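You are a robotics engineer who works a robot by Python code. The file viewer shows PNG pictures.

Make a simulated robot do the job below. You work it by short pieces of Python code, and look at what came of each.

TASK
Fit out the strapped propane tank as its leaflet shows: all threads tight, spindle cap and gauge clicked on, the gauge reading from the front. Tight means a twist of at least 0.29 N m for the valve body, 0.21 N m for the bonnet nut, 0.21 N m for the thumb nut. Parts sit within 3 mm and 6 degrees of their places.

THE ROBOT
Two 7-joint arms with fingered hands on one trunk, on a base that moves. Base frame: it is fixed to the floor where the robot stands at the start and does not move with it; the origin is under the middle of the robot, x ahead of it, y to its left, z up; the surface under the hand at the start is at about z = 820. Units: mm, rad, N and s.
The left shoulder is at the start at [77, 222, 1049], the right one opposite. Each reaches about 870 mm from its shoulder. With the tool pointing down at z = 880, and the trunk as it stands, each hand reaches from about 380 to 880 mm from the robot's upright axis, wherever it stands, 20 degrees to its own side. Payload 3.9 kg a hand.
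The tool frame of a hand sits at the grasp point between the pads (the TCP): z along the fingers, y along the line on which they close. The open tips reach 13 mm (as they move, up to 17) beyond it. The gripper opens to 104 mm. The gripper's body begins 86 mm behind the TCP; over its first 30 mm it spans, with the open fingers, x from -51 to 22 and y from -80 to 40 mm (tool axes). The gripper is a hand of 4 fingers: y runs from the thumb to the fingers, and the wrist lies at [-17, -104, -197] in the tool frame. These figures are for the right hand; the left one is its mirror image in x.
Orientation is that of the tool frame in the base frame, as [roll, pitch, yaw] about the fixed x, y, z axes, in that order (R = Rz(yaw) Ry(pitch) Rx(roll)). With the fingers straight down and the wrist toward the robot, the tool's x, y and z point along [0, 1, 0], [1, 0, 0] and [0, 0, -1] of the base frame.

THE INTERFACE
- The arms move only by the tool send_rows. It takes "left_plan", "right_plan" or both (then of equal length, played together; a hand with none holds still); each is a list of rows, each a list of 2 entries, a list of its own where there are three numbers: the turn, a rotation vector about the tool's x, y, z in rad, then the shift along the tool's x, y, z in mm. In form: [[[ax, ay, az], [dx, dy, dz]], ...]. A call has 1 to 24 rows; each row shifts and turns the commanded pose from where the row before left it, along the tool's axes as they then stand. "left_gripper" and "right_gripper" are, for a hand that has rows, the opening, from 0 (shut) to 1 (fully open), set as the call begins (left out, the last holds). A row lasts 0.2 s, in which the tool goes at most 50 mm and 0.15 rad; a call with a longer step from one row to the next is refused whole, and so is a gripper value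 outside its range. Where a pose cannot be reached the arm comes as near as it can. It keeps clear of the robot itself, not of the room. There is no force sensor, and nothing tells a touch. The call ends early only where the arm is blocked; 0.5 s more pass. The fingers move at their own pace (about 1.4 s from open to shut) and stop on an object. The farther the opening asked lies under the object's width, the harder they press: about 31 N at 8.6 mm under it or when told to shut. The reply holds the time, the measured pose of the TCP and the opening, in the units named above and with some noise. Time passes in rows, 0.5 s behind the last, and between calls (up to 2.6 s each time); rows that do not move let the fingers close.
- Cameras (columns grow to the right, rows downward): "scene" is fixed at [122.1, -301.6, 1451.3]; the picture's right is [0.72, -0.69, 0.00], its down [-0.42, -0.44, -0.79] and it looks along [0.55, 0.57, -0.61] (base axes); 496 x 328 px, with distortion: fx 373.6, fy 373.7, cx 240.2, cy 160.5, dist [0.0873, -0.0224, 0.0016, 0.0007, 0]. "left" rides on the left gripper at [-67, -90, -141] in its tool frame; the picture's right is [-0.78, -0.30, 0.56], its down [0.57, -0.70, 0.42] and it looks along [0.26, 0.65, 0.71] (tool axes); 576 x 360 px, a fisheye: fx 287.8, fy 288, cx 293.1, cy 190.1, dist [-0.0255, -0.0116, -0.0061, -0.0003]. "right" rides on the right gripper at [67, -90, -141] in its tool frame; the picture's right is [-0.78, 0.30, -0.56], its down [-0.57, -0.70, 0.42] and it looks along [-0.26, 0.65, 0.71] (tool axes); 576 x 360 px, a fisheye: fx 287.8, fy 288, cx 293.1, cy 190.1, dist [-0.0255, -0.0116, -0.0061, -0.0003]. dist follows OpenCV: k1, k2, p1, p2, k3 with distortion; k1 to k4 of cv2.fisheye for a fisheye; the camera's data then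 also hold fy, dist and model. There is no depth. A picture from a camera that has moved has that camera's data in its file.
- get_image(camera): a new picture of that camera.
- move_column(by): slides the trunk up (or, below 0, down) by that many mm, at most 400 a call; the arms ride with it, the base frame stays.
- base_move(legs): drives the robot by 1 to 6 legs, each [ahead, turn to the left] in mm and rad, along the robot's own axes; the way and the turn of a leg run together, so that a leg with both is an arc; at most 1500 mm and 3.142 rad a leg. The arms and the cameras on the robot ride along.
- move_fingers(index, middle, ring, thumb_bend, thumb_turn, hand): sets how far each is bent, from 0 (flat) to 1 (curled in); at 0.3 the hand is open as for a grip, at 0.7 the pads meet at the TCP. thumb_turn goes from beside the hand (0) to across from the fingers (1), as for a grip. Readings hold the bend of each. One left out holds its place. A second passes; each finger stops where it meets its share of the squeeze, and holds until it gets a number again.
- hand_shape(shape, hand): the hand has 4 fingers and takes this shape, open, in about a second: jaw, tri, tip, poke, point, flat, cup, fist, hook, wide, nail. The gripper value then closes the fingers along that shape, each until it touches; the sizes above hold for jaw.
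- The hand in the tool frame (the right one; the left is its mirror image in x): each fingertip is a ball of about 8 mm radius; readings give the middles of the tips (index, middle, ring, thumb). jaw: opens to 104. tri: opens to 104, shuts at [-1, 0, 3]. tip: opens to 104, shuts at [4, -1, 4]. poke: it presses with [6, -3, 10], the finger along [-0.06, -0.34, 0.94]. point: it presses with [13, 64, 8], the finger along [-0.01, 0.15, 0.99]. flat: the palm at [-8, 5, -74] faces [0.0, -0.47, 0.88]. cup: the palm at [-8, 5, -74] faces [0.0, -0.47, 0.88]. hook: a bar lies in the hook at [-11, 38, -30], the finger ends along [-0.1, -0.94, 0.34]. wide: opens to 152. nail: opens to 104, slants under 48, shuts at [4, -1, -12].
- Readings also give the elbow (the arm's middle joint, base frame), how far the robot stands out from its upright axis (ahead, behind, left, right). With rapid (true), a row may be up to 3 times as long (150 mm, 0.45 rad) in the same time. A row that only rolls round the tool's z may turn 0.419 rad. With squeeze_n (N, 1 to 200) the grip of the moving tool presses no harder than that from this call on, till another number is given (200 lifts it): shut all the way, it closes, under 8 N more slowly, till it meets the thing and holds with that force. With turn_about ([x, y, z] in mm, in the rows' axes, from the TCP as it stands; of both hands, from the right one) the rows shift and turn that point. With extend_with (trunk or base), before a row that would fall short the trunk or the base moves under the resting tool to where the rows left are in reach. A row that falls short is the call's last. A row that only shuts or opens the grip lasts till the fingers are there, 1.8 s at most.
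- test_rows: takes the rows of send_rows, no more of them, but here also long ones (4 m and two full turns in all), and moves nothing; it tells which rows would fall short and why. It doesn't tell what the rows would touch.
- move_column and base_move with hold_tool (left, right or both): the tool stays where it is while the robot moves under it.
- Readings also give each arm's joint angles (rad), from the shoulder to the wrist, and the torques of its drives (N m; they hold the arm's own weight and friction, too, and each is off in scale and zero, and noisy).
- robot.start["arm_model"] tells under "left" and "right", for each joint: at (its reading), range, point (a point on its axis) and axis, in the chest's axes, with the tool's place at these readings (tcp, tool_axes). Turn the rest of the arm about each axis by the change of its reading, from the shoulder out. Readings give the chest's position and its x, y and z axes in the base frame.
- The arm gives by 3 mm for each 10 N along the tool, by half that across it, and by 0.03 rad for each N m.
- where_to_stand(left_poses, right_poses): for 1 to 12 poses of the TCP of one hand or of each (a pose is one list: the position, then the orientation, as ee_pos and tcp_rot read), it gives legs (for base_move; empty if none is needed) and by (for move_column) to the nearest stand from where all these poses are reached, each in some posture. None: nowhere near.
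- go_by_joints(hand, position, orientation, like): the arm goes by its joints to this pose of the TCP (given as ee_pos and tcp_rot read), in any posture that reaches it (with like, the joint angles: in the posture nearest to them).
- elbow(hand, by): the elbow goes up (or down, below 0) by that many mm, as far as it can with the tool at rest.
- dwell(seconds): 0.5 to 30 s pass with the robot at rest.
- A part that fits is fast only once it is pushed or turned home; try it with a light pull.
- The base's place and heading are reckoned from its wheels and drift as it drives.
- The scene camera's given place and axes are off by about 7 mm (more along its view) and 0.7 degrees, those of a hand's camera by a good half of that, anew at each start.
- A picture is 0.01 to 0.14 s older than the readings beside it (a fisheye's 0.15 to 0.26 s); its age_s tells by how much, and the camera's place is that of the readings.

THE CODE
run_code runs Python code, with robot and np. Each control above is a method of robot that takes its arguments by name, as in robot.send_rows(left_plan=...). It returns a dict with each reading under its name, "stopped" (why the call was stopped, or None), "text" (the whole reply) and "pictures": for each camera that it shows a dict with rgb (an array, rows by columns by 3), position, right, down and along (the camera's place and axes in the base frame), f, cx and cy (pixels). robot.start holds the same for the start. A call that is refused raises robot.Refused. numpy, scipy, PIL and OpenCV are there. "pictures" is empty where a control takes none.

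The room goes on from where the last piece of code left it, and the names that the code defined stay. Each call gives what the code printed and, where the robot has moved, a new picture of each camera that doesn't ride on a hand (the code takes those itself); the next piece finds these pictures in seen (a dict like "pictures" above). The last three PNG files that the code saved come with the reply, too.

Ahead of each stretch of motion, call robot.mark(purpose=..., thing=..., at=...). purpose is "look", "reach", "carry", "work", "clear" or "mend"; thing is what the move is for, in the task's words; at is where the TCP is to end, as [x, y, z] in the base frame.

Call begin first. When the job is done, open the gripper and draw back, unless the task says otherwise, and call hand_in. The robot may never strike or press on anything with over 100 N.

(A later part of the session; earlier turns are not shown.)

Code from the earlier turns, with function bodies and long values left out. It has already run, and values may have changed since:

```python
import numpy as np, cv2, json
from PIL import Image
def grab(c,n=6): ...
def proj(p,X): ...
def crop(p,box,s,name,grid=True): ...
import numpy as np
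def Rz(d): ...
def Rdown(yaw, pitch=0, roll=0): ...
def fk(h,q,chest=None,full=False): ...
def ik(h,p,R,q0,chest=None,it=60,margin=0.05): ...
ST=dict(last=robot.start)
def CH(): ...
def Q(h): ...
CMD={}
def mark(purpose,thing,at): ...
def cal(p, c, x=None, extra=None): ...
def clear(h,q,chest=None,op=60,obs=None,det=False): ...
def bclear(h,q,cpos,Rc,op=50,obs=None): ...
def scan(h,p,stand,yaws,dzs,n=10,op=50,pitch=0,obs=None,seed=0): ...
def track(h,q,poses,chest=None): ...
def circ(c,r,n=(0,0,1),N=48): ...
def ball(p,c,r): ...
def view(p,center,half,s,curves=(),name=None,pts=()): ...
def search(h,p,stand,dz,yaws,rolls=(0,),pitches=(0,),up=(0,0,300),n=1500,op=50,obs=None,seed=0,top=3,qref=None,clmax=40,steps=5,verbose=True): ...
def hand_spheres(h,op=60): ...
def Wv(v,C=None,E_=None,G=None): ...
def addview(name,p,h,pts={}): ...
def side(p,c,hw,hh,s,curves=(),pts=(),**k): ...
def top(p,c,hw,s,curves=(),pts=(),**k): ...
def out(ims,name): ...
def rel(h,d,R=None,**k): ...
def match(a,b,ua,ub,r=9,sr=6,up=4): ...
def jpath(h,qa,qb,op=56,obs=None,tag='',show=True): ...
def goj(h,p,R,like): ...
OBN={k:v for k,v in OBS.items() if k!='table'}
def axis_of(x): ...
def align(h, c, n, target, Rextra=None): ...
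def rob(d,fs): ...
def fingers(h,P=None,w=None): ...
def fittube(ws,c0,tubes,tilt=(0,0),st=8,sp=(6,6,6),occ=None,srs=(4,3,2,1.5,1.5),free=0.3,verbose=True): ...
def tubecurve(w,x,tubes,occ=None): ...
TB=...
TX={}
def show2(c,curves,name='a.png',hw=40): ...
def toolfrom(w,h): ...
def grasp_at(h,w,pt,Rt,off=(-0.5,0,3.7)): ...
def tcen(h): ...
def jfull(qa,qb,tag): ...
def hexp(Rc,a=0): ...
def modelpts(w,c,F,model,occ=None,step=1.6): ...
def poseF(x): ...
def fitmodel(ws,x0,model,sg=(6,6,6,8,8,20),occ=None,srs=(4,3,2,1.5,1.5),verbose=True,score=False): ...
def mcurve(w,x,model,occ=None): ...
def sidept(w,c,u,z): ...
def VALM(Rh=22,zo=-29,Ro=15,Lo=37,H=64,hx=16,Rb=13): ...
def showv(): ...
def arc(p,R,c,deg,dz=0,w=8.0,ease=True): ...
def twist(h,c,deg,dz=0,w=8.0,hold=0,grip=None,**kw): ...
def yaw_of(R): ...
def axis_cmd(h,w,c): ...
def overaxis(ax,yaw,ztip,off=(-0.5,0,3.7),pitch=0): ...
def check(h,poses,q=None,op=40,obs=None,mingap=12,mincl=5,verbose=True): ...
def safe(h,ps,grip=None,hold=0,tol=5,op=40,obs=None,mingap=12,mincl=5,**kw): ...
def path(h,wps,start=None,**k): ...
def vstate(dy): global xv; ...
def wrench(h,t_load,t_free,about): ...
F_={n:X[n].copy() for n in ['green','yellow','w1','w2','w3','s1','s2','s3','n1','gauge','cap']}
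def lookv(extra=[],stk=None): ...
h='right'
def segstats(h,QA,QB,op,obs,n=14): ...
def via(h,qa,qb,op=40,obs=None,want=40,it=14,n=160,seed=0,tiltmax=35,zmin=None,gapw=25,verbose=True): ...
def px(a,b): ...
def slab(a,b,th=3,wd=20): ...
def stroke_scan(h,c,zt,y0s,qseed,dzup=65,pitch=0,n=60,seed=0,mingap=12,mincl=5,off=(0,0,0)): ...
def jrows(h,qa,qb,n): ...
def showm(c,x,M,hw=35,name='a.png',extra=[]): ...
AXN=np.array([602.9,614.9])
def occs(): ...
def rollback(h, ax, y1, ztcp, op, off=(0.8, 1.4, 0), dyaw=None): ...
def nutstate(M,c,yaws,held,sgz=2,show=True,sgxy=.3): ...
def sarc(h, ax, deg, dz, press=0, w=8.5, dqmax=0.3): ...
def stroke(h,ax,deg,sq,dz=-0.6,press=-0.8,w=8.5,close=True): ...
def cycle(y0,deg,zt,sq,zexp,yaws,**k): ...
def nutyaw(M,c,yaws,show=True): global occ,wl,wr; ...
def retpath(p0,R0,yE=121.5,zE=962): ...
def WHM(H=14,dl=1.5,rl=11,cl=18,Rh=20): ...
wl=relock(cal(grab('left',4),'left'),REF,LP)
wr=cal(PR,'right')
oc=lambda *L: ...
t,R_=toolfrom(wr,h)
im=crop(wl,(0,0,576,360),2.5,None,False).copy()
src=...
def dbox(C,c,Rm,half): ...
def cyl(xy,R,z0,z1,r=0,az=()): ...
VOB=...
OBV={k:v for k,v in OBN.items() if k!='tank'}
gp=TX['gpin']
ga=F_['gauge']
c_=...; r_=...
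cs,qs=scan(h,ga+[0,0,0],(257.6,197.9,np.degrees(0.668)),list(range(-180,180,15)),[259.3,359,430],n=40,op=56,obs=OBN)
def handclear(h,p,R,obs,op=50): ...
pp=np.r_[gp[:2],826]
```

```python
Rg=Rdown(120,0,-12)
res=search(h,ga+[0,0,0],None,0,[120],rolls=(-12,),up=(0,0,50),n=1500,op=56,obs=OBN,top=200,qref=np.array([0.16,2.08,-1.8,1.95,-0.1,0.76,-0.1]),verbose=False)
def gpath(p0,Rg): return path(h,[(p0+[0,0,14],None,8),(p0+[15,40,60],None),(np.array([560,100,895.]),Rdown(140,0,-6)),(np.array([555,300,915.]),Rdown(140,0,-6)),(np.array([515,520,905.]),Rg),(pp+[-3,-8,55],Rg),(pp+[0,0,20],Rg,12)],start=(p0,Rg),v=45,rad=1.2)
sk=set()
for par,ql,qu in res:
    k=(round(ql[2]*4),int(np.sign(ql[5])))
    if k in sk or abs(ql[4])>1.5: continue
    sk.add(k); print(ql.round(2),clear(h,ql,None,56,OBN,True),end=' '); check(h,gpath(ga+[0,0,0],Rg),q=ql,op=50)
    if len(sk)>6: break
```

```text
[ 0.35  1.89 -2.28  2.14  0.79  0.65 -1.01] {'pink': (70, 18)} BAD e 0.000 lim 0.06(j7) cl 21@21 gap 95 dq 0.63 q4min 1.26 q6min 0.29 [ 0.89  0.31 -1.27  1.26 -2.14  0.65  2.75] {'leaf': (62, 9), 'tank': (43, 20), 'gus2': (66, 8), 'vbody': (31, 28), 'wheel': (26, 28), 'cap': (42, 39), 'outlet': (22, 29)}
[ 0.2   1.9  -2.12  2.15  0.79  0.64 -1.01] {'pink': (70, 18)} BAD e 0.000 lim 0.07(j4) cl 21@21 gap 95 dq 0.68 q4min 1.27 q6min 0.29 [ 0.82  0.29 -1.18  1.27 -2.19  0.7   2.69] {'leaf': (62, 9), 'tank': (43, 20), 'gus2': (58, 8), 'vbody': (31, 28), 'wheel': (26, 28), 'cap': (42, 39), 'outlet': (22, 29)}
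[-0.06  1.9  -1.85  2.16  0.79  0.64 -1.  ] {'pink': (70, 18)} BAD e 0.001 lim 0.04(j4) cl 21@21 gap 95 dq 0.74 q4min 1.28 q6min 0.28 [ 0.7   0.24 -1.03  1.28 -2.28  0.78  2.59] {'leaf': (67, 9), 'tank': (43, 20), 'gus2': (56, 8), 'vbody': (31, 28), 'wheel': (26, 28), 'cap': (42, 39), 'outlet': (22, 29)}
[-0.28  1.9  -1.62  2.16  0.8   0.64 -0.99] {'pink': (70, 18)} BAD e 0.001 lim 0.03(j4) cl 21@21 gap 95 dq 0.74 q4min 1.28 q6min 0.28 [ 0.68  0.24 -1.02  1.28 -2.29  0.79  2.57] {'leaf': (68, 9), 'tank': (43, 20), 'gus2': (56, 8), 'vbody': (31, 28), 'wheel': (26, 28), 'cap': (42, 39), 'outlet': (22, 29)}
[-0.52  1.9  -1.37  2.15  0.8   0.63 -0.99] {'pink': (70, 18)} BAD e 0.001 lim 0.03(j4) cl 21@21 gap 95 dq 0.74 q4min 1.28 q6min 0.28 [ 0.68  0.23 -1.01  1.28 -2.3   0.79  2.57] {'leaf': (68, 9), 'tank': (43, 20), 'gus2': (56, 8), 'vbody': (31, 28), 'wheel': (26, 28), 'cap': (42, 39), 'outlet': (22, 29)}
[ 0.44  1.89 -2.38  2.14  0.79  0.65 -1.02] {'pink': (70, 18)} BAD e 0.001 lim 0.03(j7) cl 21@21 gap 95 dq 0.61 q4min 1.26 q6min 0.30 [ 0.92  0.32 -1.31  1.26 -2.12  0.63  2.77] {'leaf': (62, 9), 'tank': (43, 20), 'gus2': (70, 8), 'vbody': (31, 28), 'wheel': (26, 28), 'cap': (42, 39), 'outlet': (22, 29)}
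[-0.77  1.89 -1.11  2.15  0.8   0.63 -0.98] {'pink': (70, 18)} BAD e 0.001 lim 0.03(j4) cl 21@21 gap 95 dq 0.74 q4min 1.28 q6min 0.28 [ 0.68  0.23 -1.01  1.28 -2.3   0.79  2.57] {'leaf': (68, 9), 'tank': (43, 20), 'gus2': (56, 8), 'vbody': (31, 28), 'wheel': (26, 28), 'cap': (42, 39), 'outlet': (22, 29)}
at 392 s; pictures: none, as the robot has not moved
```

```python
def gpath(p0,Rg,ym=145): return path(h,[(p0+[0,0,14],None,8),(p0+[15,40,50],None),(np.array([565,100,885.]),Rdown(ym,0,-6)),(np.array([555,300,900.]),Rdown(ym,0,-6)),(np.array([520,500,895.]),Rdown(ym-3,0,-10)),(pp+[-3,-8,50],Rg),(pp+[0,0,20],Rg,12)],start=(p0,Rg),v=45,rad=1.2)
for y,pt,rl in ((130,0,-13),(135,0,-14),(135,-4,-12),(135,4,-14),(140,0,-15)):
    Rg=Rdown(y,pt,rl); print(y,pt,rl,handclear(h,pp,Rg,VOB,56))
    for q0 in ([0.35,1.89,-2.28,2.14,0.6,0.65,-0.9],):
        ql,e=ik(h,ga,Rg,np.array(q0)); print('  ',ql.round(2),end=' '); ps=gpath(ga,Rg); ok,qe=check(h,ps,q=ql,op=50); print('   ',ik(h,pp-[0,0,6],Rg,qe)[0].round(2))
```

```text
130 0 -13 (21, 'wheel', 19)
   [ 0.36  1.9  -2.27  2.11  0.6   0.61 -0.98] BAD e 0.001 lim 0.16(j4) cl 26@21 gap 101 dq 0.53 q4min 1.20 q6min 0.35 [ 1.05  0.33 -1.49  1.2  -1.74  0.5   2.46] 
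    [ 1.    0.29 -1.5   1.11 -1.71  0.47  2.37]
135 0 -14 (21, 'wheel', 19)
   [ 0.36  1.9  -2.27  2.1   0.52  0.6  -0.98] BAD e 0.001 lim 0.18(j4) cl 28@21 gap 105 dq 0.50 q4min 1.18 q6min 0.36 [ 1.05  0.33 -1.51  1.18 -1.62  0.5   2.27] 
    [ 0.99  0.29 -1.5   1.09 -1.59  0.47  2.17]
135 -4 -12 (23, 'wheel', 19)
   [ 0.38  1.94 -2.26  2.17  0.59  0.47 -1.04] BAD e 0.001 lim 0.15(j4) cl 29@21 gap 101 dq 0.47 q4min 1.14 q6min 0.33 [ 1.02  0.28 -1.42  1.14 -1.72  0.63  2.31] 
    [ 0.98  0.24 -1.43  1.05 -1.7   0.6   2.23]
135 4 -14 (17, 'wheel', 19)
   [ 0.36  1.87 -2.27  2.02  0.44  0.7  -0.88] BAD e 0.001 lim 0.21(j4) cl 26@21 gap 105 dq 0.50 q4min 1.19 q6min 0.39 [ 1.04  0.36 -1.55  1.19 -1.46  0.41  2.13] 
    [ 0.97  0.31 -1.53  1.1  -1.42  0.4   2.02]
140 0 -15 (21, 'wheel', 19)
   [ 0.37  1.9  -2.26  2.08  0.43  0.59 -0.97] BAD e 0.001 lim 0.20(j4) cl 28@21 gap 107 dq 0.48 q4min 1.16 q6min 0.37 [ 1.04  0.33 -1.51  1.16 -1.51  0.51  2.08] 
    [ 0.99  0.28 -1.5   1.07 -1.48  0.49  1.99]
at 392 s; pictures: none, as the robot has not moved
```

```python
GA=(135,-4,-12); Rg=Rdown(*GA); ql,e=ik(h,ga,Rg,np.array([0.33,1.94,-2.2,2.17,0.59,0.47,-1.04])); pb=ga+[0,0,50]
qb=track(h,ql,[(ga+[0,0,z],Rg) for z in np.linspace(0,50,6)])[-1][0]; print(qb.round(2))
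OBX={k:v for k,v in OBN.items() if k not in VOB}
p0,R0_=CMD[h]; ps0=path(h,[(p0+[0,0,18],R0_,10),(p0+[0,-12,42],R0_,20)]); ok,qa=check(h,ps0,op=40,obs=OBX)
qm=via(h,qa,qb,op=58,want=30,zmin=884,it=16)
```

```text
[ 0.28  2.13 -2.17  2.27  0.35  0.51 -0.87]
OK  e 0.000 lim 0.50(j6) cl 78@4 gap 56 dq 0.05 q4min 1.64 q6min 1.42 [ 0.96  0.35 -1.29  1.76  0.35 -1.51  1.48] 
cost 1149 qm [ 0.71  1.8  -1.8   2.36 -0.73  0.53  0.23] p [532. 205. 942.]
  a clear 33 at 0 {'leaf': (78, 5), 'vbody': (66, 20), 'wheel': (48, 20), 'cap': (34, 20)} dev 94 sink 15 tilt 32
  b clear 63 at 3 {} dev 23 sink 2 tilt 30
  gap 75.0
at 392 s; pictures: none, as the robot has not moved
```

```python
mark('reach','gauge',ga)
safe(h,ps0,grip=0.56,op=40,obs=OBX)
c_,d_=jpath(h,Q(h),qm,58,OBN); assert c_>20
goj(h,*fk(h,qm),qm)
c_,d_=jpath(h,Q(h),qb,58,OBN); assert c_>20
goj(h,pb,Rg,qb)
PR=grab('right',6); wr=cal(PR,'right'); occ=fingers(h,PR)
GM=[(21,0,-14.3,0,'tbs')]
for Hh in (12,14,16): xg=fittube([wr],[ga[0]+1,ga[1]+1,820+Hh],[(21,0,-Hh,0,'tbs')],st=.1,sp=(4,4,.1),occ=occ,free=1.5)
out([top(wr,ga,30,11,[],tick=5),crop(wr,(0,0,576,360),660/360,None,False)],'a.png')
```

```text
right t 393.2 pos [599.9 603.  984.8] err [-0.3 -0.3 -0.1] rot err [0.1 0.1 0. ] w 55.8 q [ 0.96  0.35 -1.3   1.76  0.36 -1.51  1.48]
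 clear 33 at 0 {'leaf': (78, 5), 'vbody': (66, 20), 'wheel': (48, 20), 'cap': (33, 20)} dev 94 sink 15 tilt 32
right t 396.4 pos [532.5 202.7 943.4] err [-0.2 -1.6 -0.1] rot err [-0.  -0.3 -0. ] w 55.8 q [ 0.62  1.81 -1.71  2.36 -0.74  0.54  0.24]
{}
 clear 63 at 3 {} dev 23 sink 2 tilt 30
right t 398.3 pos [521.7 -90.9 883.5] err [ 1.2 -1.1 -0.8] rot err [ 0.3  0.  -0. ] w 56.2 q [ 0.25  2.13 -2.15  2.27  0.37  0.52 -0.89]
{}
fit c [521.5 -87.  832. ] tilt [ 0. -0.] dR -0.05 inl ['88/135']
fit c [521.36 -88.39 834.  ] tilt [ 0. -0.] dR -0.25 inl ['84/137']
fit c [521.22 -89.79 836.  ] tilt [ 0. -0.] dR -0.46 inl ['88/139']
at 398 s; pictures: scene, a.png
```

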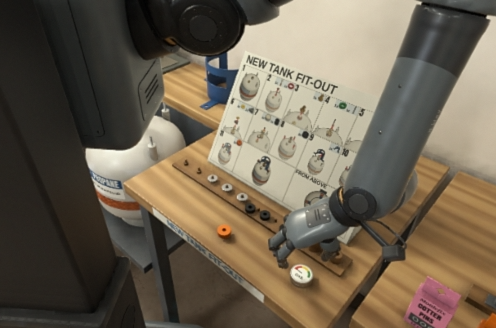

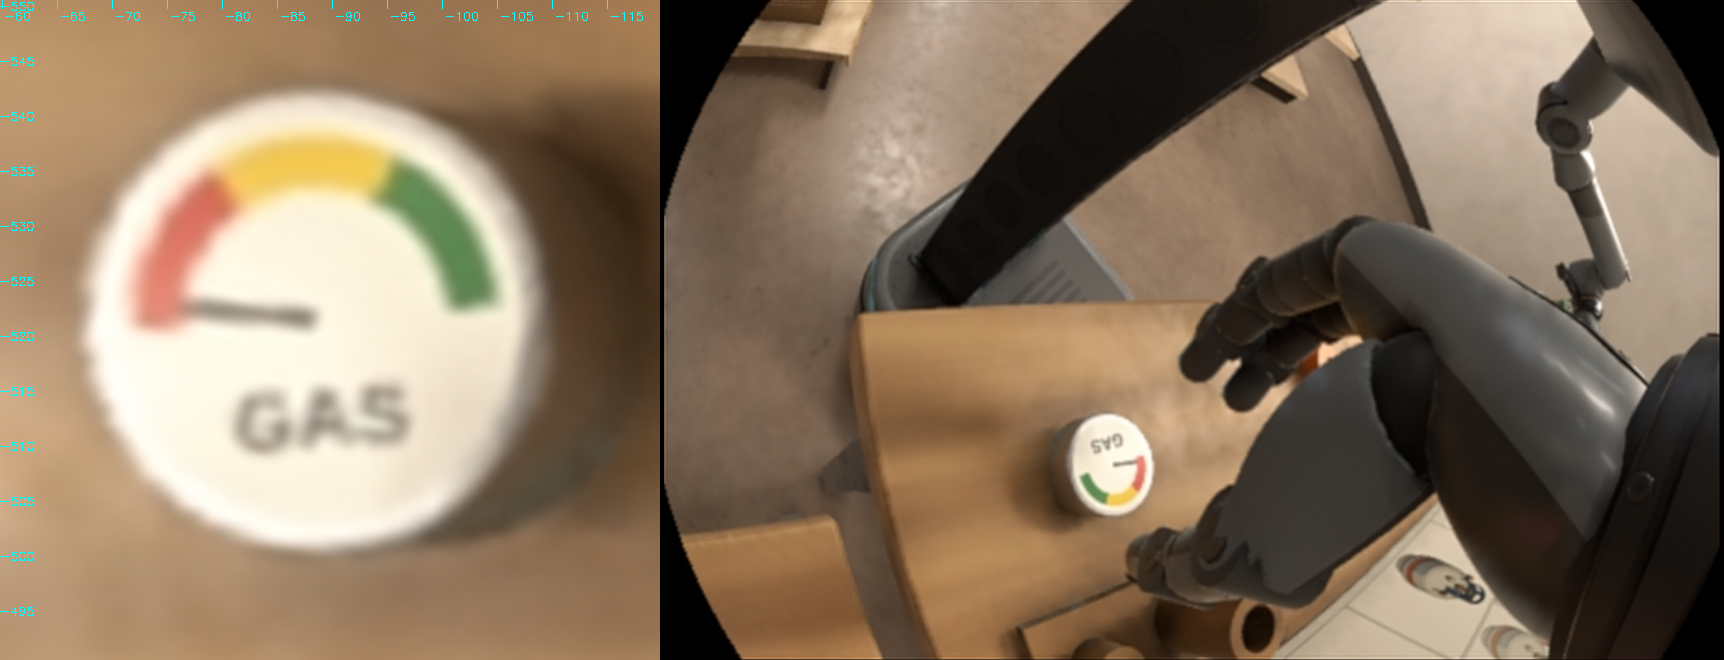

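```python
addview('R22',PR,'right')
ims=[]
for v in ('R22','R4','R3'):
    ims.append(top(Wv(v),np.r_[521,-89,834.3],28,8,[circ([521.4,-88.4,834.3],20.8)],tick=5))
ims.append(side(Wv('S'),np.r_[521,-89,828],28,28,8,[tubecurve(Wv('S'),[521.4,-88.4,834.3],GM)],tick=5))
out(ims,'a.png')
tp=np.array([[10,28,3.7],[-11,27,3.5],[0,-29,3.]])
for GA in ((135,-4,-12),(135,0,-11),(135,1,-11),(130,0,-10)): R_=Rdown(*GA); print(GA,(tp@R_.T)[:,2].round(1),handclear(h,pp,R_,VOB,56))
```

```text
(135, -4, -12) [-7.6 -3.  -0.9] (23, 'wheel', 19)
(135, 0, -11) [-5.5 -1.3 -2.9] (16, 'wheel', 19)
(135, 1, -11) [-5.1 -0.9 -3.5] (15, 'wheel', 19)
(130, 0, -10) [-5.4 -1.5 -3. ] (16, 'wheel', 19)
at 398 s; pictures: a.png
```

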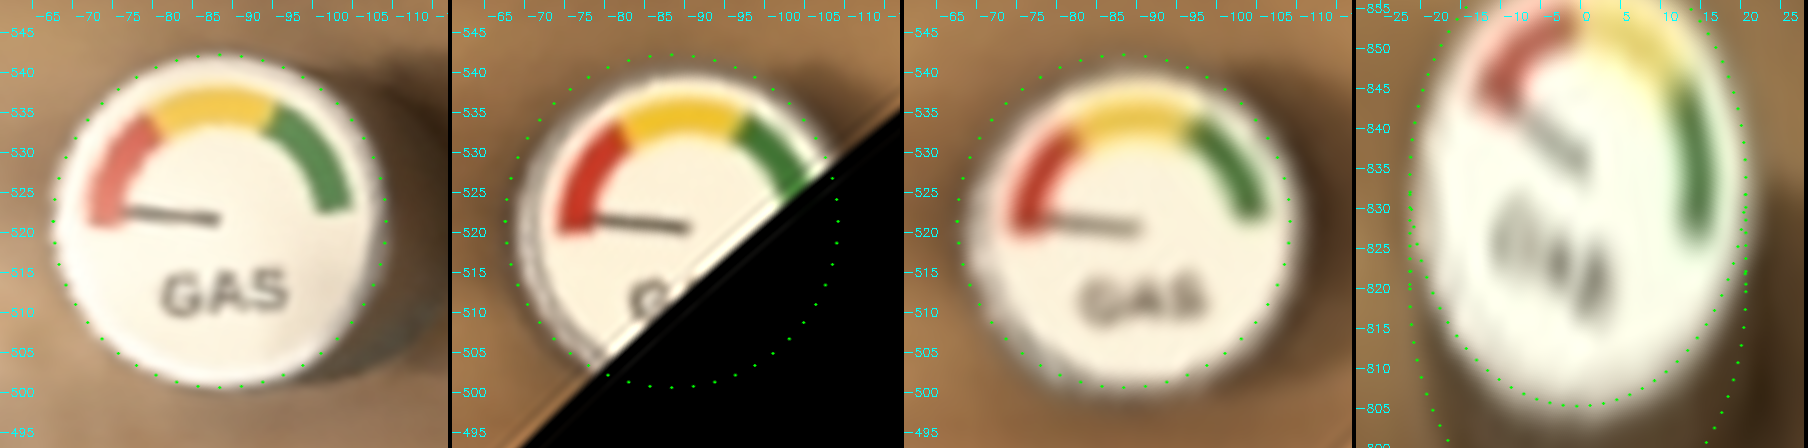

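```python
GM=[(20.6,0,-16,0,'tbs')]; Rg=Rdown(135,0,-11); pg=grasp_at(h,wr,[521.2,-89.6,832.8],Rg,off=(0.3,0.8,3.4)); print(pg)
ps=path(h,[(pg+[0,0,18],Rg),(pg,Rg,8)],v=20); safe(h,ps,hold=1,op=56)
PR=grab('right',4); wr=cal(PR,'right'); occ=fingers(h,PR)
xg=fittube([wr],[521.2,-89.6,836],GM,st=.3,sp=(3,3,.2),occ=occ); t,R_=toolfrom(wr,h); print(R_.T@(xg[:3]-[0,0,3.2]-t),t+np.array(ST['last']['right_fingertips'])@R_.T)
out([top(wr,xg[:3],40,7,[tubecurve(wr,xg,GM,occ)],tick=5),view(wr,ga,70,4)],'a.png')
```

```text
[520.36406767 -89.49347839 835.2862138 ]
right t 399.6 pos [521.7 -89.3 835.2] err [ 1.3  0.2 -0.1] rot err [-0.3  0.1 -0. ] w 56.1 q [ 0.25  1.92 -2.12  2.11  0.44  0.55 -0.86]
fit c [521.92 -91.79 835.98] tilt [-0.1  0.1] dR -0.17 inl ['58/99']
[ 1.97118309 -1.45099389  1.57091027] [[ 490.29556381  -70.61034804  828.99805995]
 [ 504.48989657  -54.97570782  832.6310949 ]
 [ 539.99850406  -79.90132049  893.13202569]
 [ 550.16137384 -116.22779866  832.04157585]]
at 400 s; pictures: scene, a.png
```

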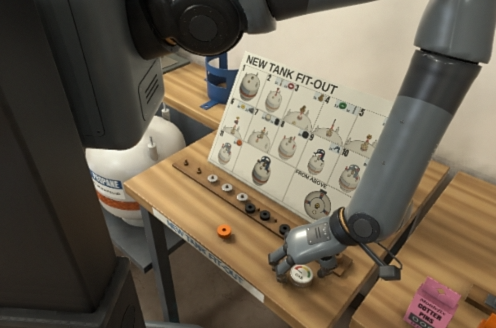

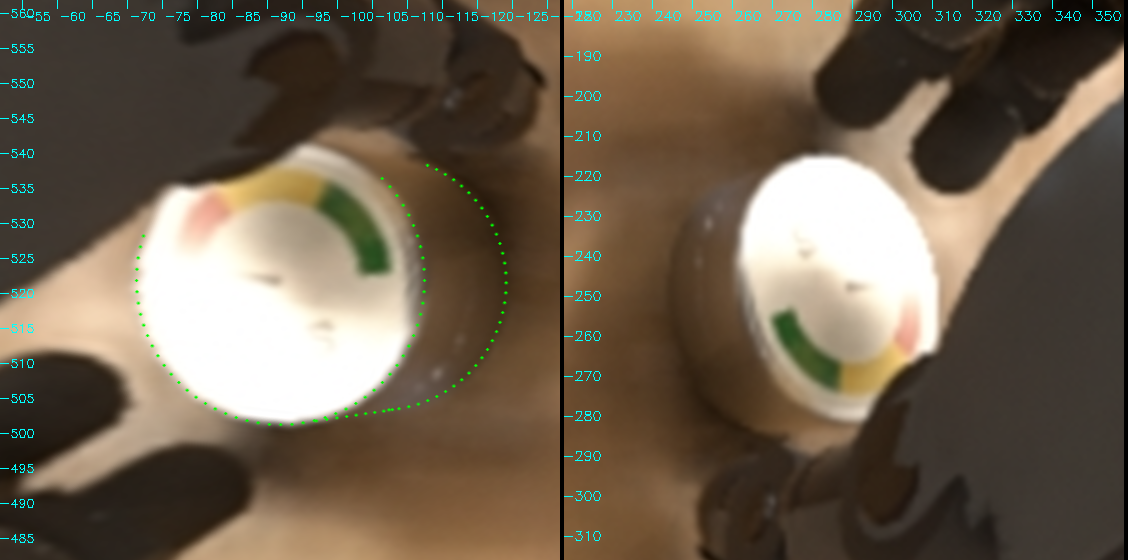

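```python
d=Rg@[0.9,-1.3,0]; d[2]=0.3
rel(h,d,grip=0.2,squeeze_n=10,hold=5); print(tcen(h))
mark('carry','gauge',pp)
p0=CMD[h][0].copy(); safe(h,path(h,[(p0+[0,0,16],None,7)]),hold=1,op=46); print(tcen(h))
PR=grab('right',4); wr=cal(PR,'right'); occ=fingers(h,PR); t,R_=toolfrom(wr,h)
xg=fittube([wr],t+R_@[0.3,0.8,3.4]+[0,0,2.5],GM,st=6,sp=(3,3,1.5),occ=occ,free=.05); print(R_.T@(xg[:3]-t))
out([top(wr,xg[:3],35,8,[tubecurve(wr,xg,GM,occ)],tick=5,gain=1.6),view(wr,t,70,4)],'a.png')
```

```text
right t 401.3 pos [521.2 -91.3 835.9] err [ 0.5 -0.3  0.3] rot err [-0.3 -0.  -0. ] w 34.2 q [ 0.25  1.92 -2.12  2.1   0.44  0.56 -0.86]
(array([-0.7,  0.2]), 26.4, array([3.9, 3.6, 2.9]))
right t 402.3 pos [521.5 -90.8 850.7] err [ 0.8  0.2 -0.9] rot err [-0.3 -0.2 -0. ] w 34.5 q [ 0.24  1.98 -2.12  2.14  0.38  0.56 -0.82]
(array([-0.7,  0.2]), 26.4, array([3.9, 3.6, 2.9]))
fit c [520.46 -88.33 850.31] tilt [-0.8 -0.1] dR -0.00 inl ['44/69']
[-1.40691057  2.08065442  0.67581138]
at 402 s; pictures: scene, a.png
```

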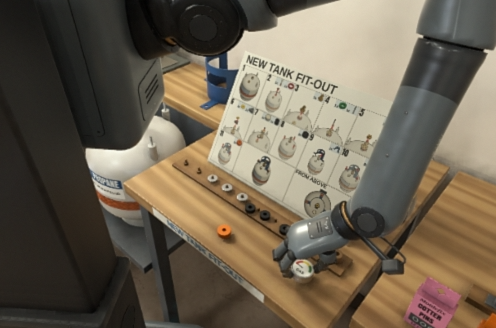

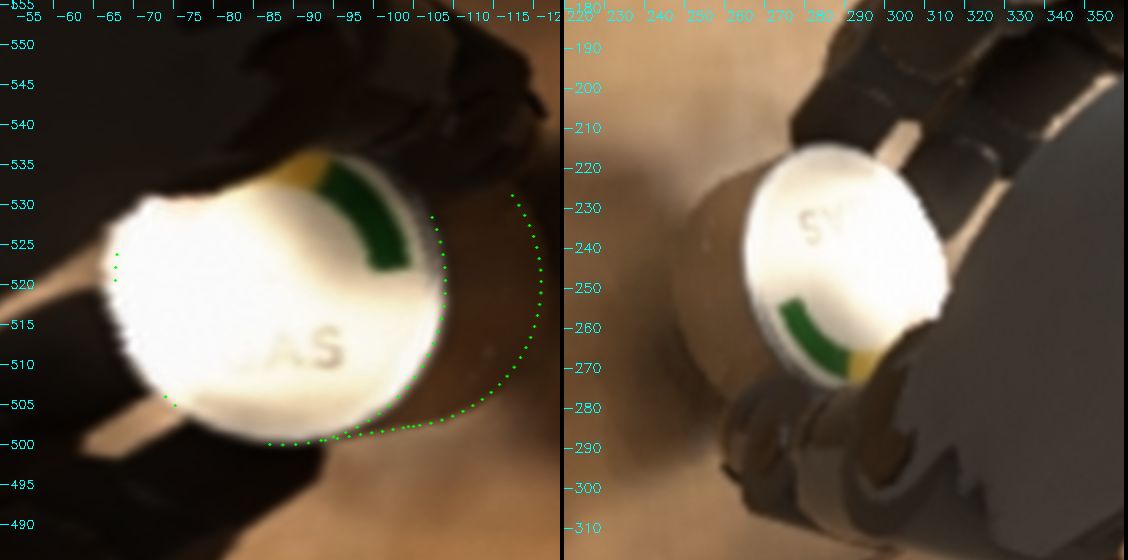

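```python
Rg2=Rz(-2.5)@Rg; pe=np.r_[gp[0]+0.8,gp[1]-2.0,846.5]; p0=CMD[h][0]
ps=path(h,[(p0+[15,40,35],None),(np.array([565,100,885.]),Rdown(145,0,-8)),(np.array([555,300,900.]),Rdown(145,0,-8)),(np.array([525,480,897.]),Rdown(141,0,-10),35),(pe+[-6,-12,32],Rg2,30),(pe,Rg2,12)],v=45,rad=1.2)
ok,qe=check(h,ps,op=46); qs=np.array([a for a,e in track(h,Q(h),ps)]); print(len(ps),bclear(h,qs,*CH(),46,OBN).round(),np.abs(np.diff(qs,axis=0)).max(1).round(2))
```

```text
OK  e 0.001 lim 0.18(j4) cl 25@22 gap 101 dq 0.43 q4min 1.16 q6min 0.36 [ 1.    0.32 -1.44  1.16 -1.66  0.56  2.3 ] 
23 [72. 94. 88. 74. 68. 62. 65. 57. 53. 36. 42. 52. 48. 44. 43. 43. 45. 44.
 37. 31. 29. 27. 25.] [0.14 0.23 0.31 0.43 0.38 0.34 0.29 0.23 0.17 0.15 0.12 0.11 0.1  0.1
 0.09 0.09 0.1  0.1  0.08 0.06 0.05 0.03]
at 402 s; pictures: none, as the robot has not moved
```

```python
safe(h,ps,hold=1,op=46)
HB=[(np.r_[AXN,900],19),(np.r_[AXN,916],28),(np.r_[AXN,935],12)]
c=np.r_[gp[:2],846]; lookv(HB+[(c-[0,0,8],22)])
xg=fittube([wl,wr],c,GM,st=5,sp=(3,3,3),occ=occ,free=.3)
show2(np.r_[gp[:2],828],[(xg,GM),(gp,TB['gpin'])],hw=40)
```

```text
right t 407.4 pos [521.5 609.9 846.8] err [ 0.2 -0.5  0.3] rot err [ 0.   0.1 -0.1] w 34.4 q [ 1.01  0.32 -1.45  1.16 -1.64  0.55  2.3 ]
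lock [ 0.03  0.06  0.06  0.29  0.28 -0.08] inl 216/407
lock [-0.01 -0.05  0.01 -1.93  0.77  1.12] inl 76/398
fit c [521.9  612.35 843.72] tilt [-2.9  3.7] dR 0.34 inl ['37/61', '61/72']
at 407 s; pictures: scene, a.png
```

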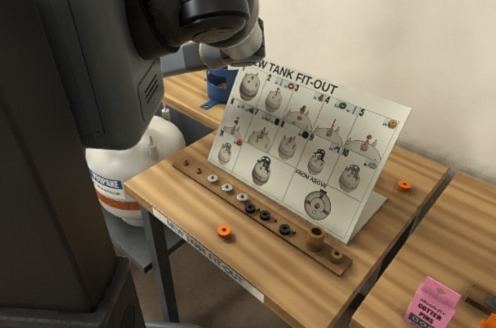

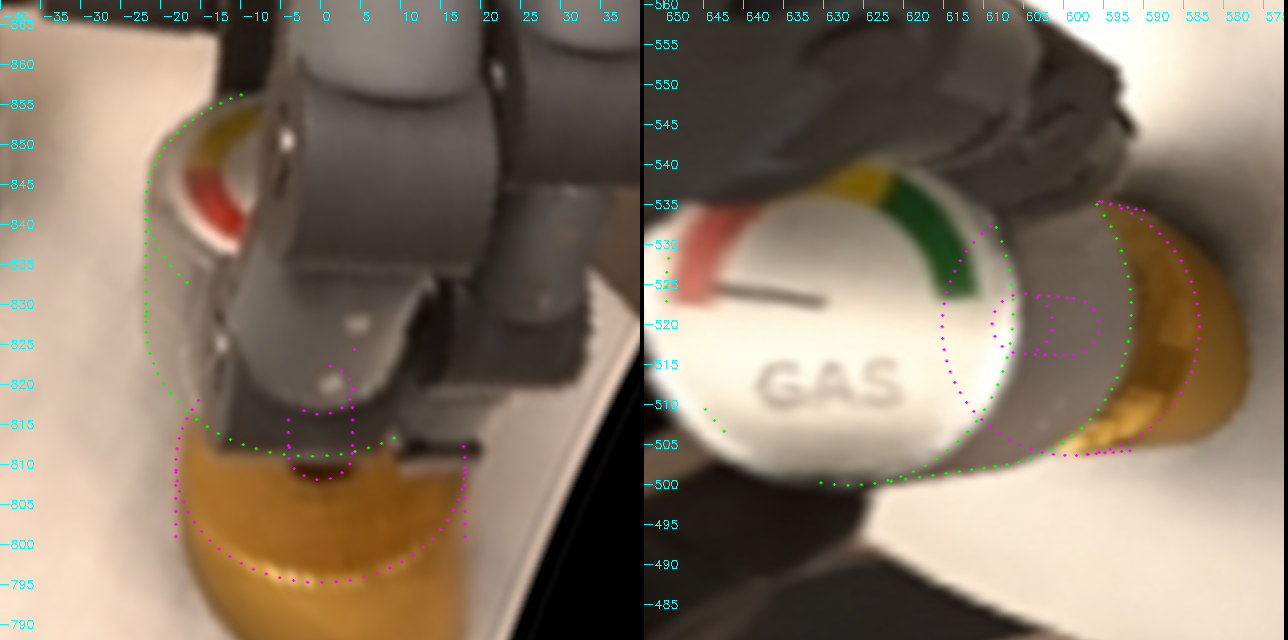

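```python
PAD=[(18,0,-18,-8,'ts')]
og=oc((np.r_[gp[:2],836],22),(np.r_[gp[0],gp[1]+8,836],20),(np.r_[gp[0],gp[1]-8,836],20))
for w,nm in ((wl,'l'),(wr,'r')):
    x=fittube([w],gp,PAD,st=.01,sp=(2,2,.01),occ=og,free=.01,srs=(3,2,1.5,1.5))
for Hh in (13,14,15,16,17):
    x=fittube([wl,wr],[521.5,612.3,844.5],[(20.8,0,-Hh,0,'tbs')],st=1.0,sp=(3,3,3),occ=occ,free=.3)
GM=[(20.8,0,-15,0,'tbs')]; xg=fittube([wl,wr],[521.5,612.3,844.5],GM,st=1,sp=(3,3,3),occ=occ,free=.3)
c=np.r_[gp[:2],830]
out([view(wl,c,45,7,[tubecurve(wl,xg,GM,occ),tubecurve(wl,gp,PAD,og)]),view(wr,c,45,7,[tubecurve(wr,xg,GM,occ),tubecurve(wr,gp,PAD,og)])],'a.png')
out([view(wl,c,45,7),view(wr,c,45,7)],'b.png')
```

```text
fit c [520.73 611.44 819.43] tilt [-0. -0.] dR 0.00 inl ['34/45']
fit c [520.63 613.04 819.43] tilt [ 0. -0.] dR -0.00 inl ['19/33']
fit c [521.89 611.89 845.35] tilt [-0.6 -0.4] dR 0.11 inl ['30/50', '37/69']
fit c [521.94 611.87 845.32] tilt [-0.5 -0.4] dR 0.11 inl ['27/52', '38/73']
fit c [521.7  612.92 843.69] tilt [-0.6  0.5] dR 0.02 inl ['32/61', '37/72']
fit c [521.99 612.17 844.6 ] tilt [-0.9  0.7] dR 0.23 inl ['42/61', '50/72']
fit c [521.85 612.33 844.78] tilt [-1.2  0.1] dR 0.13 inl ['40/62', '62/73']
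fit c [521.7  612.92 843.69] tilt [-0.6  0.5] dR 0.02 inl ['32/61', '37/72']
at 407 s; pictures: a.png, b.png
```

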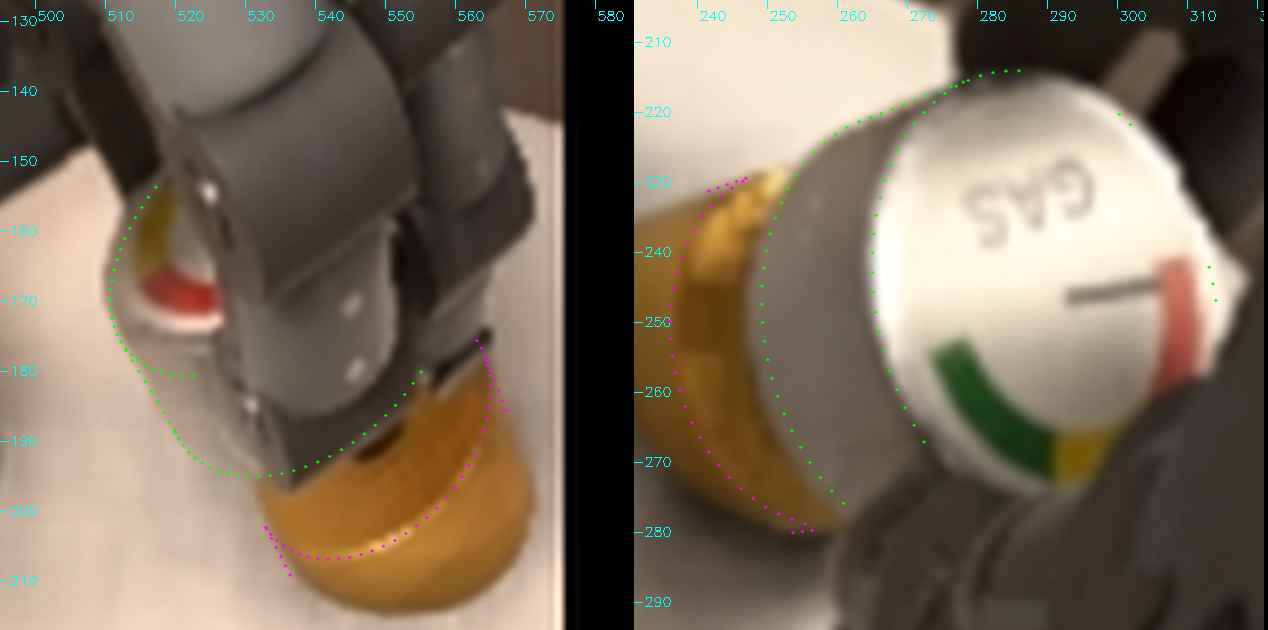

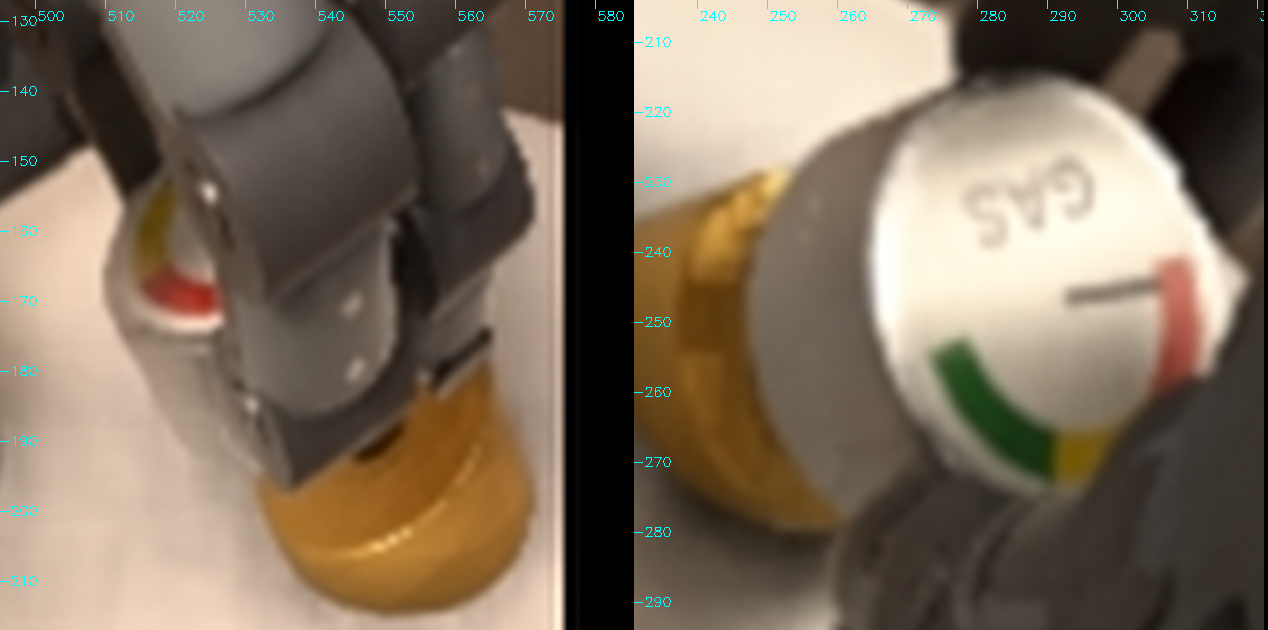

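```python
GM=[(20.9,0,-17,0,'tbs')]; GP=np.array([520.6,612.3])
pa,Ra=align(h,np.array([521.85,612.33,844.8]),axis_of([-0.9,0.1]),np.r_[GP,838.8])
safe(h,path(h,[(pa,Ra)],v=3.5,w=0.03),hold=1,op=46)
c=np.r_[GP,838.5]; lookv(HB+[(c-[0,0,8],22)])
xg=fittube([wl,wr],c,GM,st=1,sp=(2,2,2),occ=occ,free=.05)
og=oc((c-[0,0,9],22),(c-[0,8,9],20),(c-[0,-8,9],20))
for w,nm in ((wl,'l'),(wr,'r')): x=fittube([w],gp,PAD,st=.01,sp=(2,2,.01),occ=og,free=.01,srs=(3,2,1.5,1.5))
c=np.r_[GP,825]; out([view(wl,c,45,7,[tubecurve(wl,xg,GM,occ),tubecurve(wl,gp,PAD,og)]),view(wr,c,45,7,[tubecurve(wr,xg,GM,occ),tubecurve(wr,gp,PAD,og)])],'a.png')
```

```text
right t 408.0 pos [521.5 609.9 839.4] err [ 1.4 -0.5 -1.1] rot err [-0.1  0.2  0. ] w 34.4 q [ 0.99  0.31 -1.44  1.13 -1.61  0.55  2.25]
lock [ 0.04  0.07  0.1   0.32  0.33 -0.26] inl 210/391
lock [-0.02 -0.04  0.   -1.6   0.75  0.45] inl 63/386
fit c [521.88 612.07 838.98] tilt [-0.6  0.2] dR -0.01 inl ['34/63', '63/75']
fit c [520.69 611.68 819.43] tilt [0. 0.] dR -0.00 inl ['19/20']
Traceback (most recent call last):
  File "code219", line 7, in <module>
    for w,nm in ((wl,'l'),(wr,'r')): x=fittube([w],gp,PAD,st=.01,sp=(2,2,.01),occ=og,free=.01,srs=(3,2,1.5,1.5))
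                                       ~~~~~~~^^^^^^^^^^^^^^^^^^^^^^^^^^^^^^^^^^^^^^^^^^^^^^^^^^^^^^^^^^^^^^^^^^
cv2.error: OpenCV(4.12.0) /io/opencv/modules/imgproc/src/imgwarp.cpp:1703: error: (-215:Assertion failed) !_map1.empty() in function 'remap'
at 408 s; pictures: scene
```

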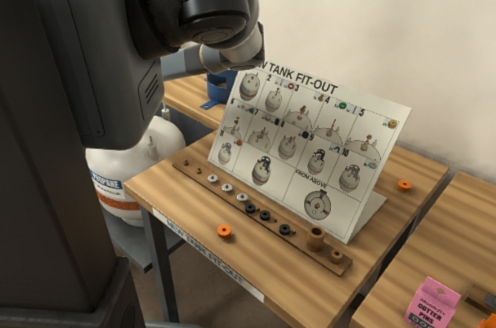

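```python
safe(h,path(h,[(CMD[h][0]+[-1.4,0.1,-1],None)],v=2),hold=1,op=46)
c=np.r_[GP,838]; lookv(HB+[(c-[0,0,8],22)])
xg=fittube([wl,wr],c,GM,st=1,sp=(2,2,2),occ=occ,free=.05)
og=oc((c-[0,0,9],21))
c=np.r_[GP,825]; out([view(wl,c,45,7,[tubecurve(wl,xg,GM,occ),tubecurve(wl,gp,PAD,og)]),view(wr,c,45,7,[tubecurve(wr,xg,GM,occ),tubecurve(wr,gp,PAD,og)])],'a.png')
```

```text
right t 408.6 pos [518.2 611.4 840.1] err [-0.5  0.9  0.6] rot err [-0.1  0.2  0. ] w 33.2 q [ 0.99  0.31 -1.44  1.14 -1.62  0.55  2.26]
lock [ 0.03  0.06  0.07  0.26  0.22 -0.23] inl 203/387
lock [-0.04 -0.08  0.02 -2.92  1.44  0.49] inl 49/385
fit c [519.52 612.35 837.52] tilt [-0.2  0.5] dR 0.02 inl ['38/63', '59/78']
at 409 s; pictures: scene, a.png
```

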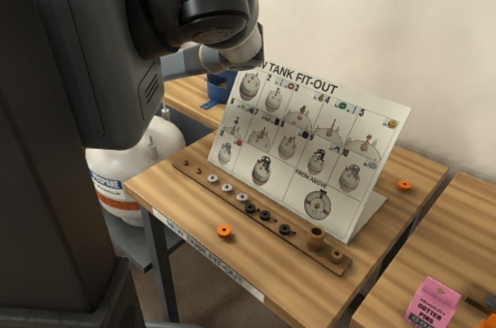

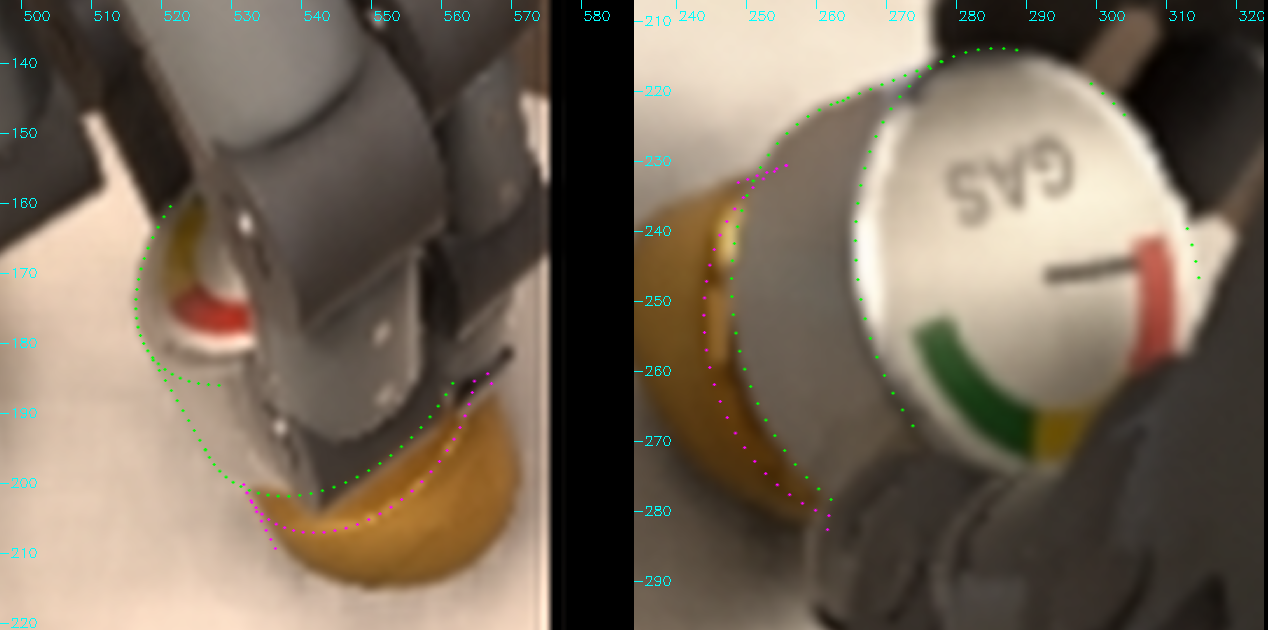

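```python
p0=CMD[h][0].copy(); tq0=np.array(ST['last']['right_joint torques'])
safe(h,path(h,[(p0+[0.8,-0.1,-1.2],None,1.5),(p0+[0.8,-0.1,-6],None,2)]),hold=1,op=46,tol=8)
c=np.r_[GP,832]; lookv(HB+[(c-[0,0,8],22)])
xg=fittube([wl,wr],c,GM,st=2,sp=(2,2,3),occ=occ,free=.05); print(wrench(h,ST['last']['right_joint torques'],tq0,c)[0],tcen(h))
og=oc((c-[0,0,9],21))
c=np.r_[GP,820]; out([view(wl,c,45,7,[tubecurve(wl,xg,GM,occ),tubecurve(wl,gp,PAD,og)]),view(wr,c,45,7,[tubecurve(wr,xg,GM,occ),tubecurve(wr,gp,PAD,og)])],'a.png')
```

```text
right t 409.9 pos [520.  609.9 833.9] err [ 0.5 -0.5  0.4] rot err [-0.1  0.2  0. ] w 33.2 q [ 0.98  0.3  -1.44  1.11 -1.61  0.54  2.23]
lock [-0.01  0.06  0.02  0.18  0.13 -0.21] inl 179/369
lock [-0.01 -0.05  0.03 -1.89  0.52  0.69] inl 46/354
fit c [520.09 612.37 831.52] tilt [-0.1  2.5] dR -0.01 inl ['33/62', '70/77']
[-0.2  -1.21  0.92  0.22  0.09 -0.  ] (array([2.1, 0.5]), 26.7, array([4. , 3.5, 2.9]))
at 410 s; pictures: scene, a.png
```

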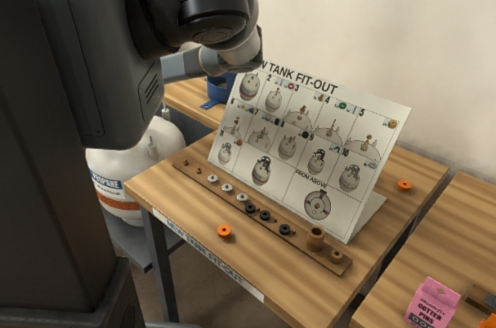

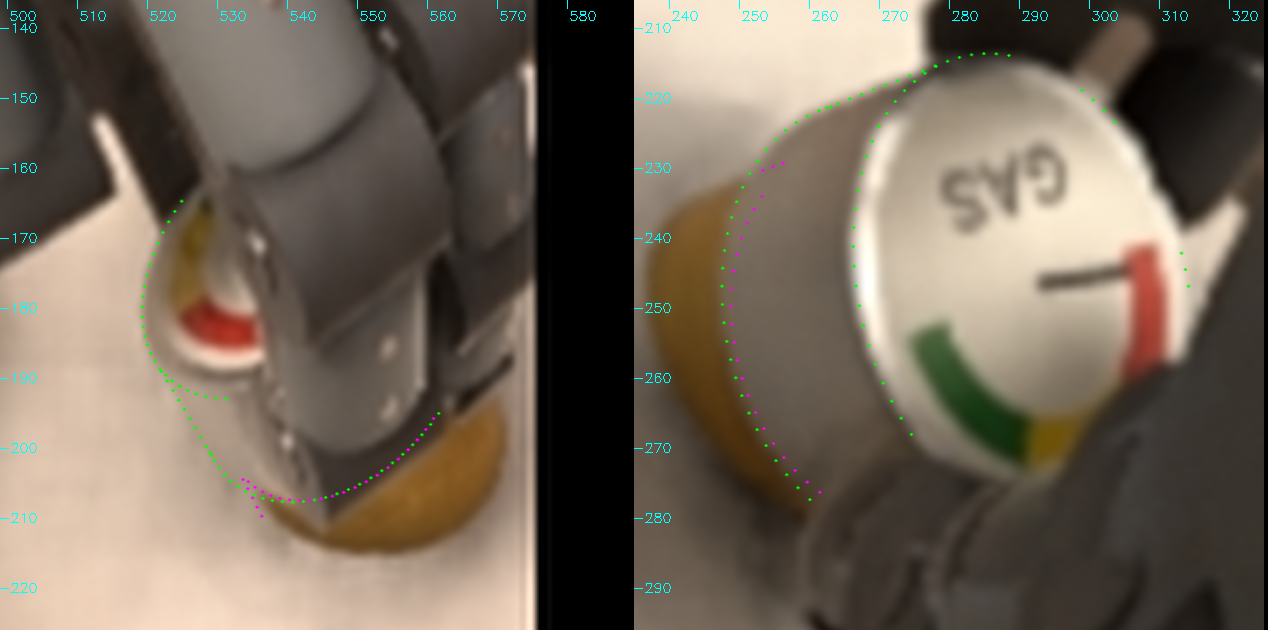

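```python
mark('work','gauge',np.r_[GP,829])
p0=CMD[h][0].copy()
safe(h,[(p0,CMD[h][1])]*2+path(h,[(p0+[0.3,0,-9.5],None,2)]),hold=1,op=46,tol=10,squeeze_n=24,grip=0.0)
c=np.r_[GP,828.6]; lookv(HB+[(c-[0,0,8],22)])
xg=fittube([wl,wr],c,GM,st=2,sp=(2,2,3),occ=occ,free=.05); print(wrench(h,ST['last']['right_joint torques'],tq0,c)[0],tcen(h))
c=np.r_[GP,820]; out([view(wl,c,45,7,[tubecurve(wl,xg,GM,occ)]),view(wr,c,45,7,[tubecurve(wr,xg,GM,occ)])],'a.png')
```

```text
right t 411.9 pos [519.4 611.  830.1] err [-0.4  0.6  6.1] rot err [ 0.3  0.1 -0.1] w 30.2 q [ 0.96  0.29 -1.44  1.09 -1.6   0.53  2.21]
lock [-0.01  0.07  0.03  0.21  0.19 -0.17] inl 187/348
lock [ 0.04 -0.03  0.01 -0.98 -0.71  1.02] inl 22/353
fit c [518.79 611.45 831.29] tilt [0.7 1.8] dR -0.02 inl ['17/48', '69/82']
[ -1.93   2.84 -13.44   0.05   0.08   0.1 ] (array([-0.9,  0.6]), 25.1, array([4.3, 4.7, 2.9]))
at 412 s; pictures: scene, a.png
```

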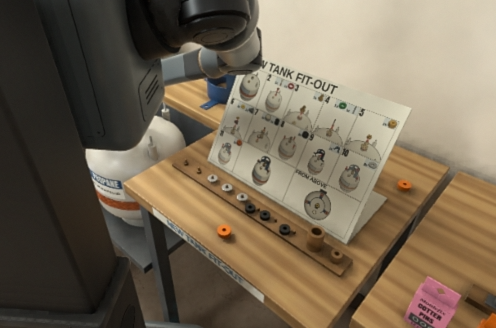

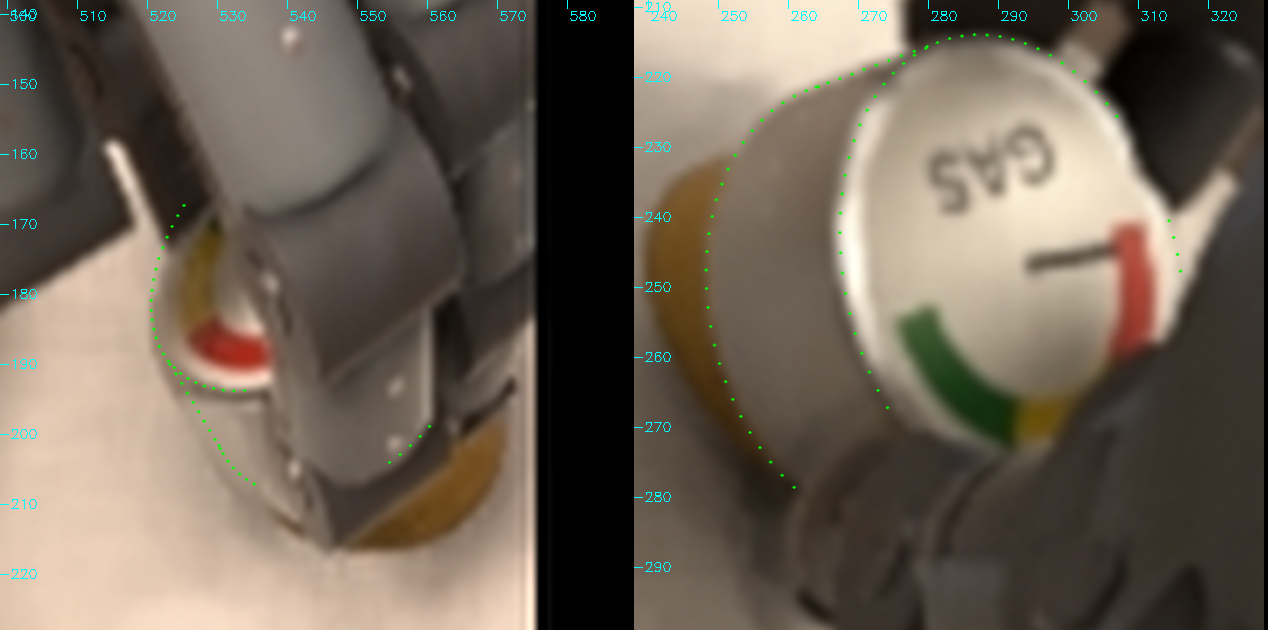

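```python
L1=wl; p1=CMD[h][0].copy()
safe(h,path(h,[(p1+[0,0,10],None,2.5)]),hold=1,op=46,tol=10)
c=np.r_[GP,828.6]; lookv(HB+[(c-[0,0,8],22)])
print(wrench(h,ST['last']['right_joint torques'],tq0,c)[0],tcen(h))
Xr=np.r_[GP[0]+4,GP[1]+14,828.6]; print(match(L1['rgb'],wl['rgb'],(532,189),(532,188),r=6,sr=6))
c=np.r_[GP,820]; out([view(L1,c,40,7,[tubecurve(L1,np.r_[GP,828.4],GM,occ)]),view(wl,c,40,7,[tubecurve(wl,np.r_[GP,828.4],GM,occ)])],'a.png')
```

```text
right t 413.2 pos [520.4 611.1 831.3] err [ 0.6  0.7 -2.7] rot err [-0.2  0.1  0.3] w 29.9 q [ 0.97  0.3  -1.44  1.11 -1.61  0.54  2.22]
lock [ 0.    0.07  0.04  0.22  0.26 -0.2 ] inl 166/351
lock [ 0.04 -0.06  0.04 -2.14 -1.08  0.57] inl 29/353
[ 1.7  -0.68  6.49 -0.05  0.47  0.27] (array([0.9, 0.9]), 25.7, array([4.4, 4.7, 2.6]))
(array([531.84014866, 186.40908782]), 0.9814246892929077)
at 413 s; pictures: scene, a.png
```

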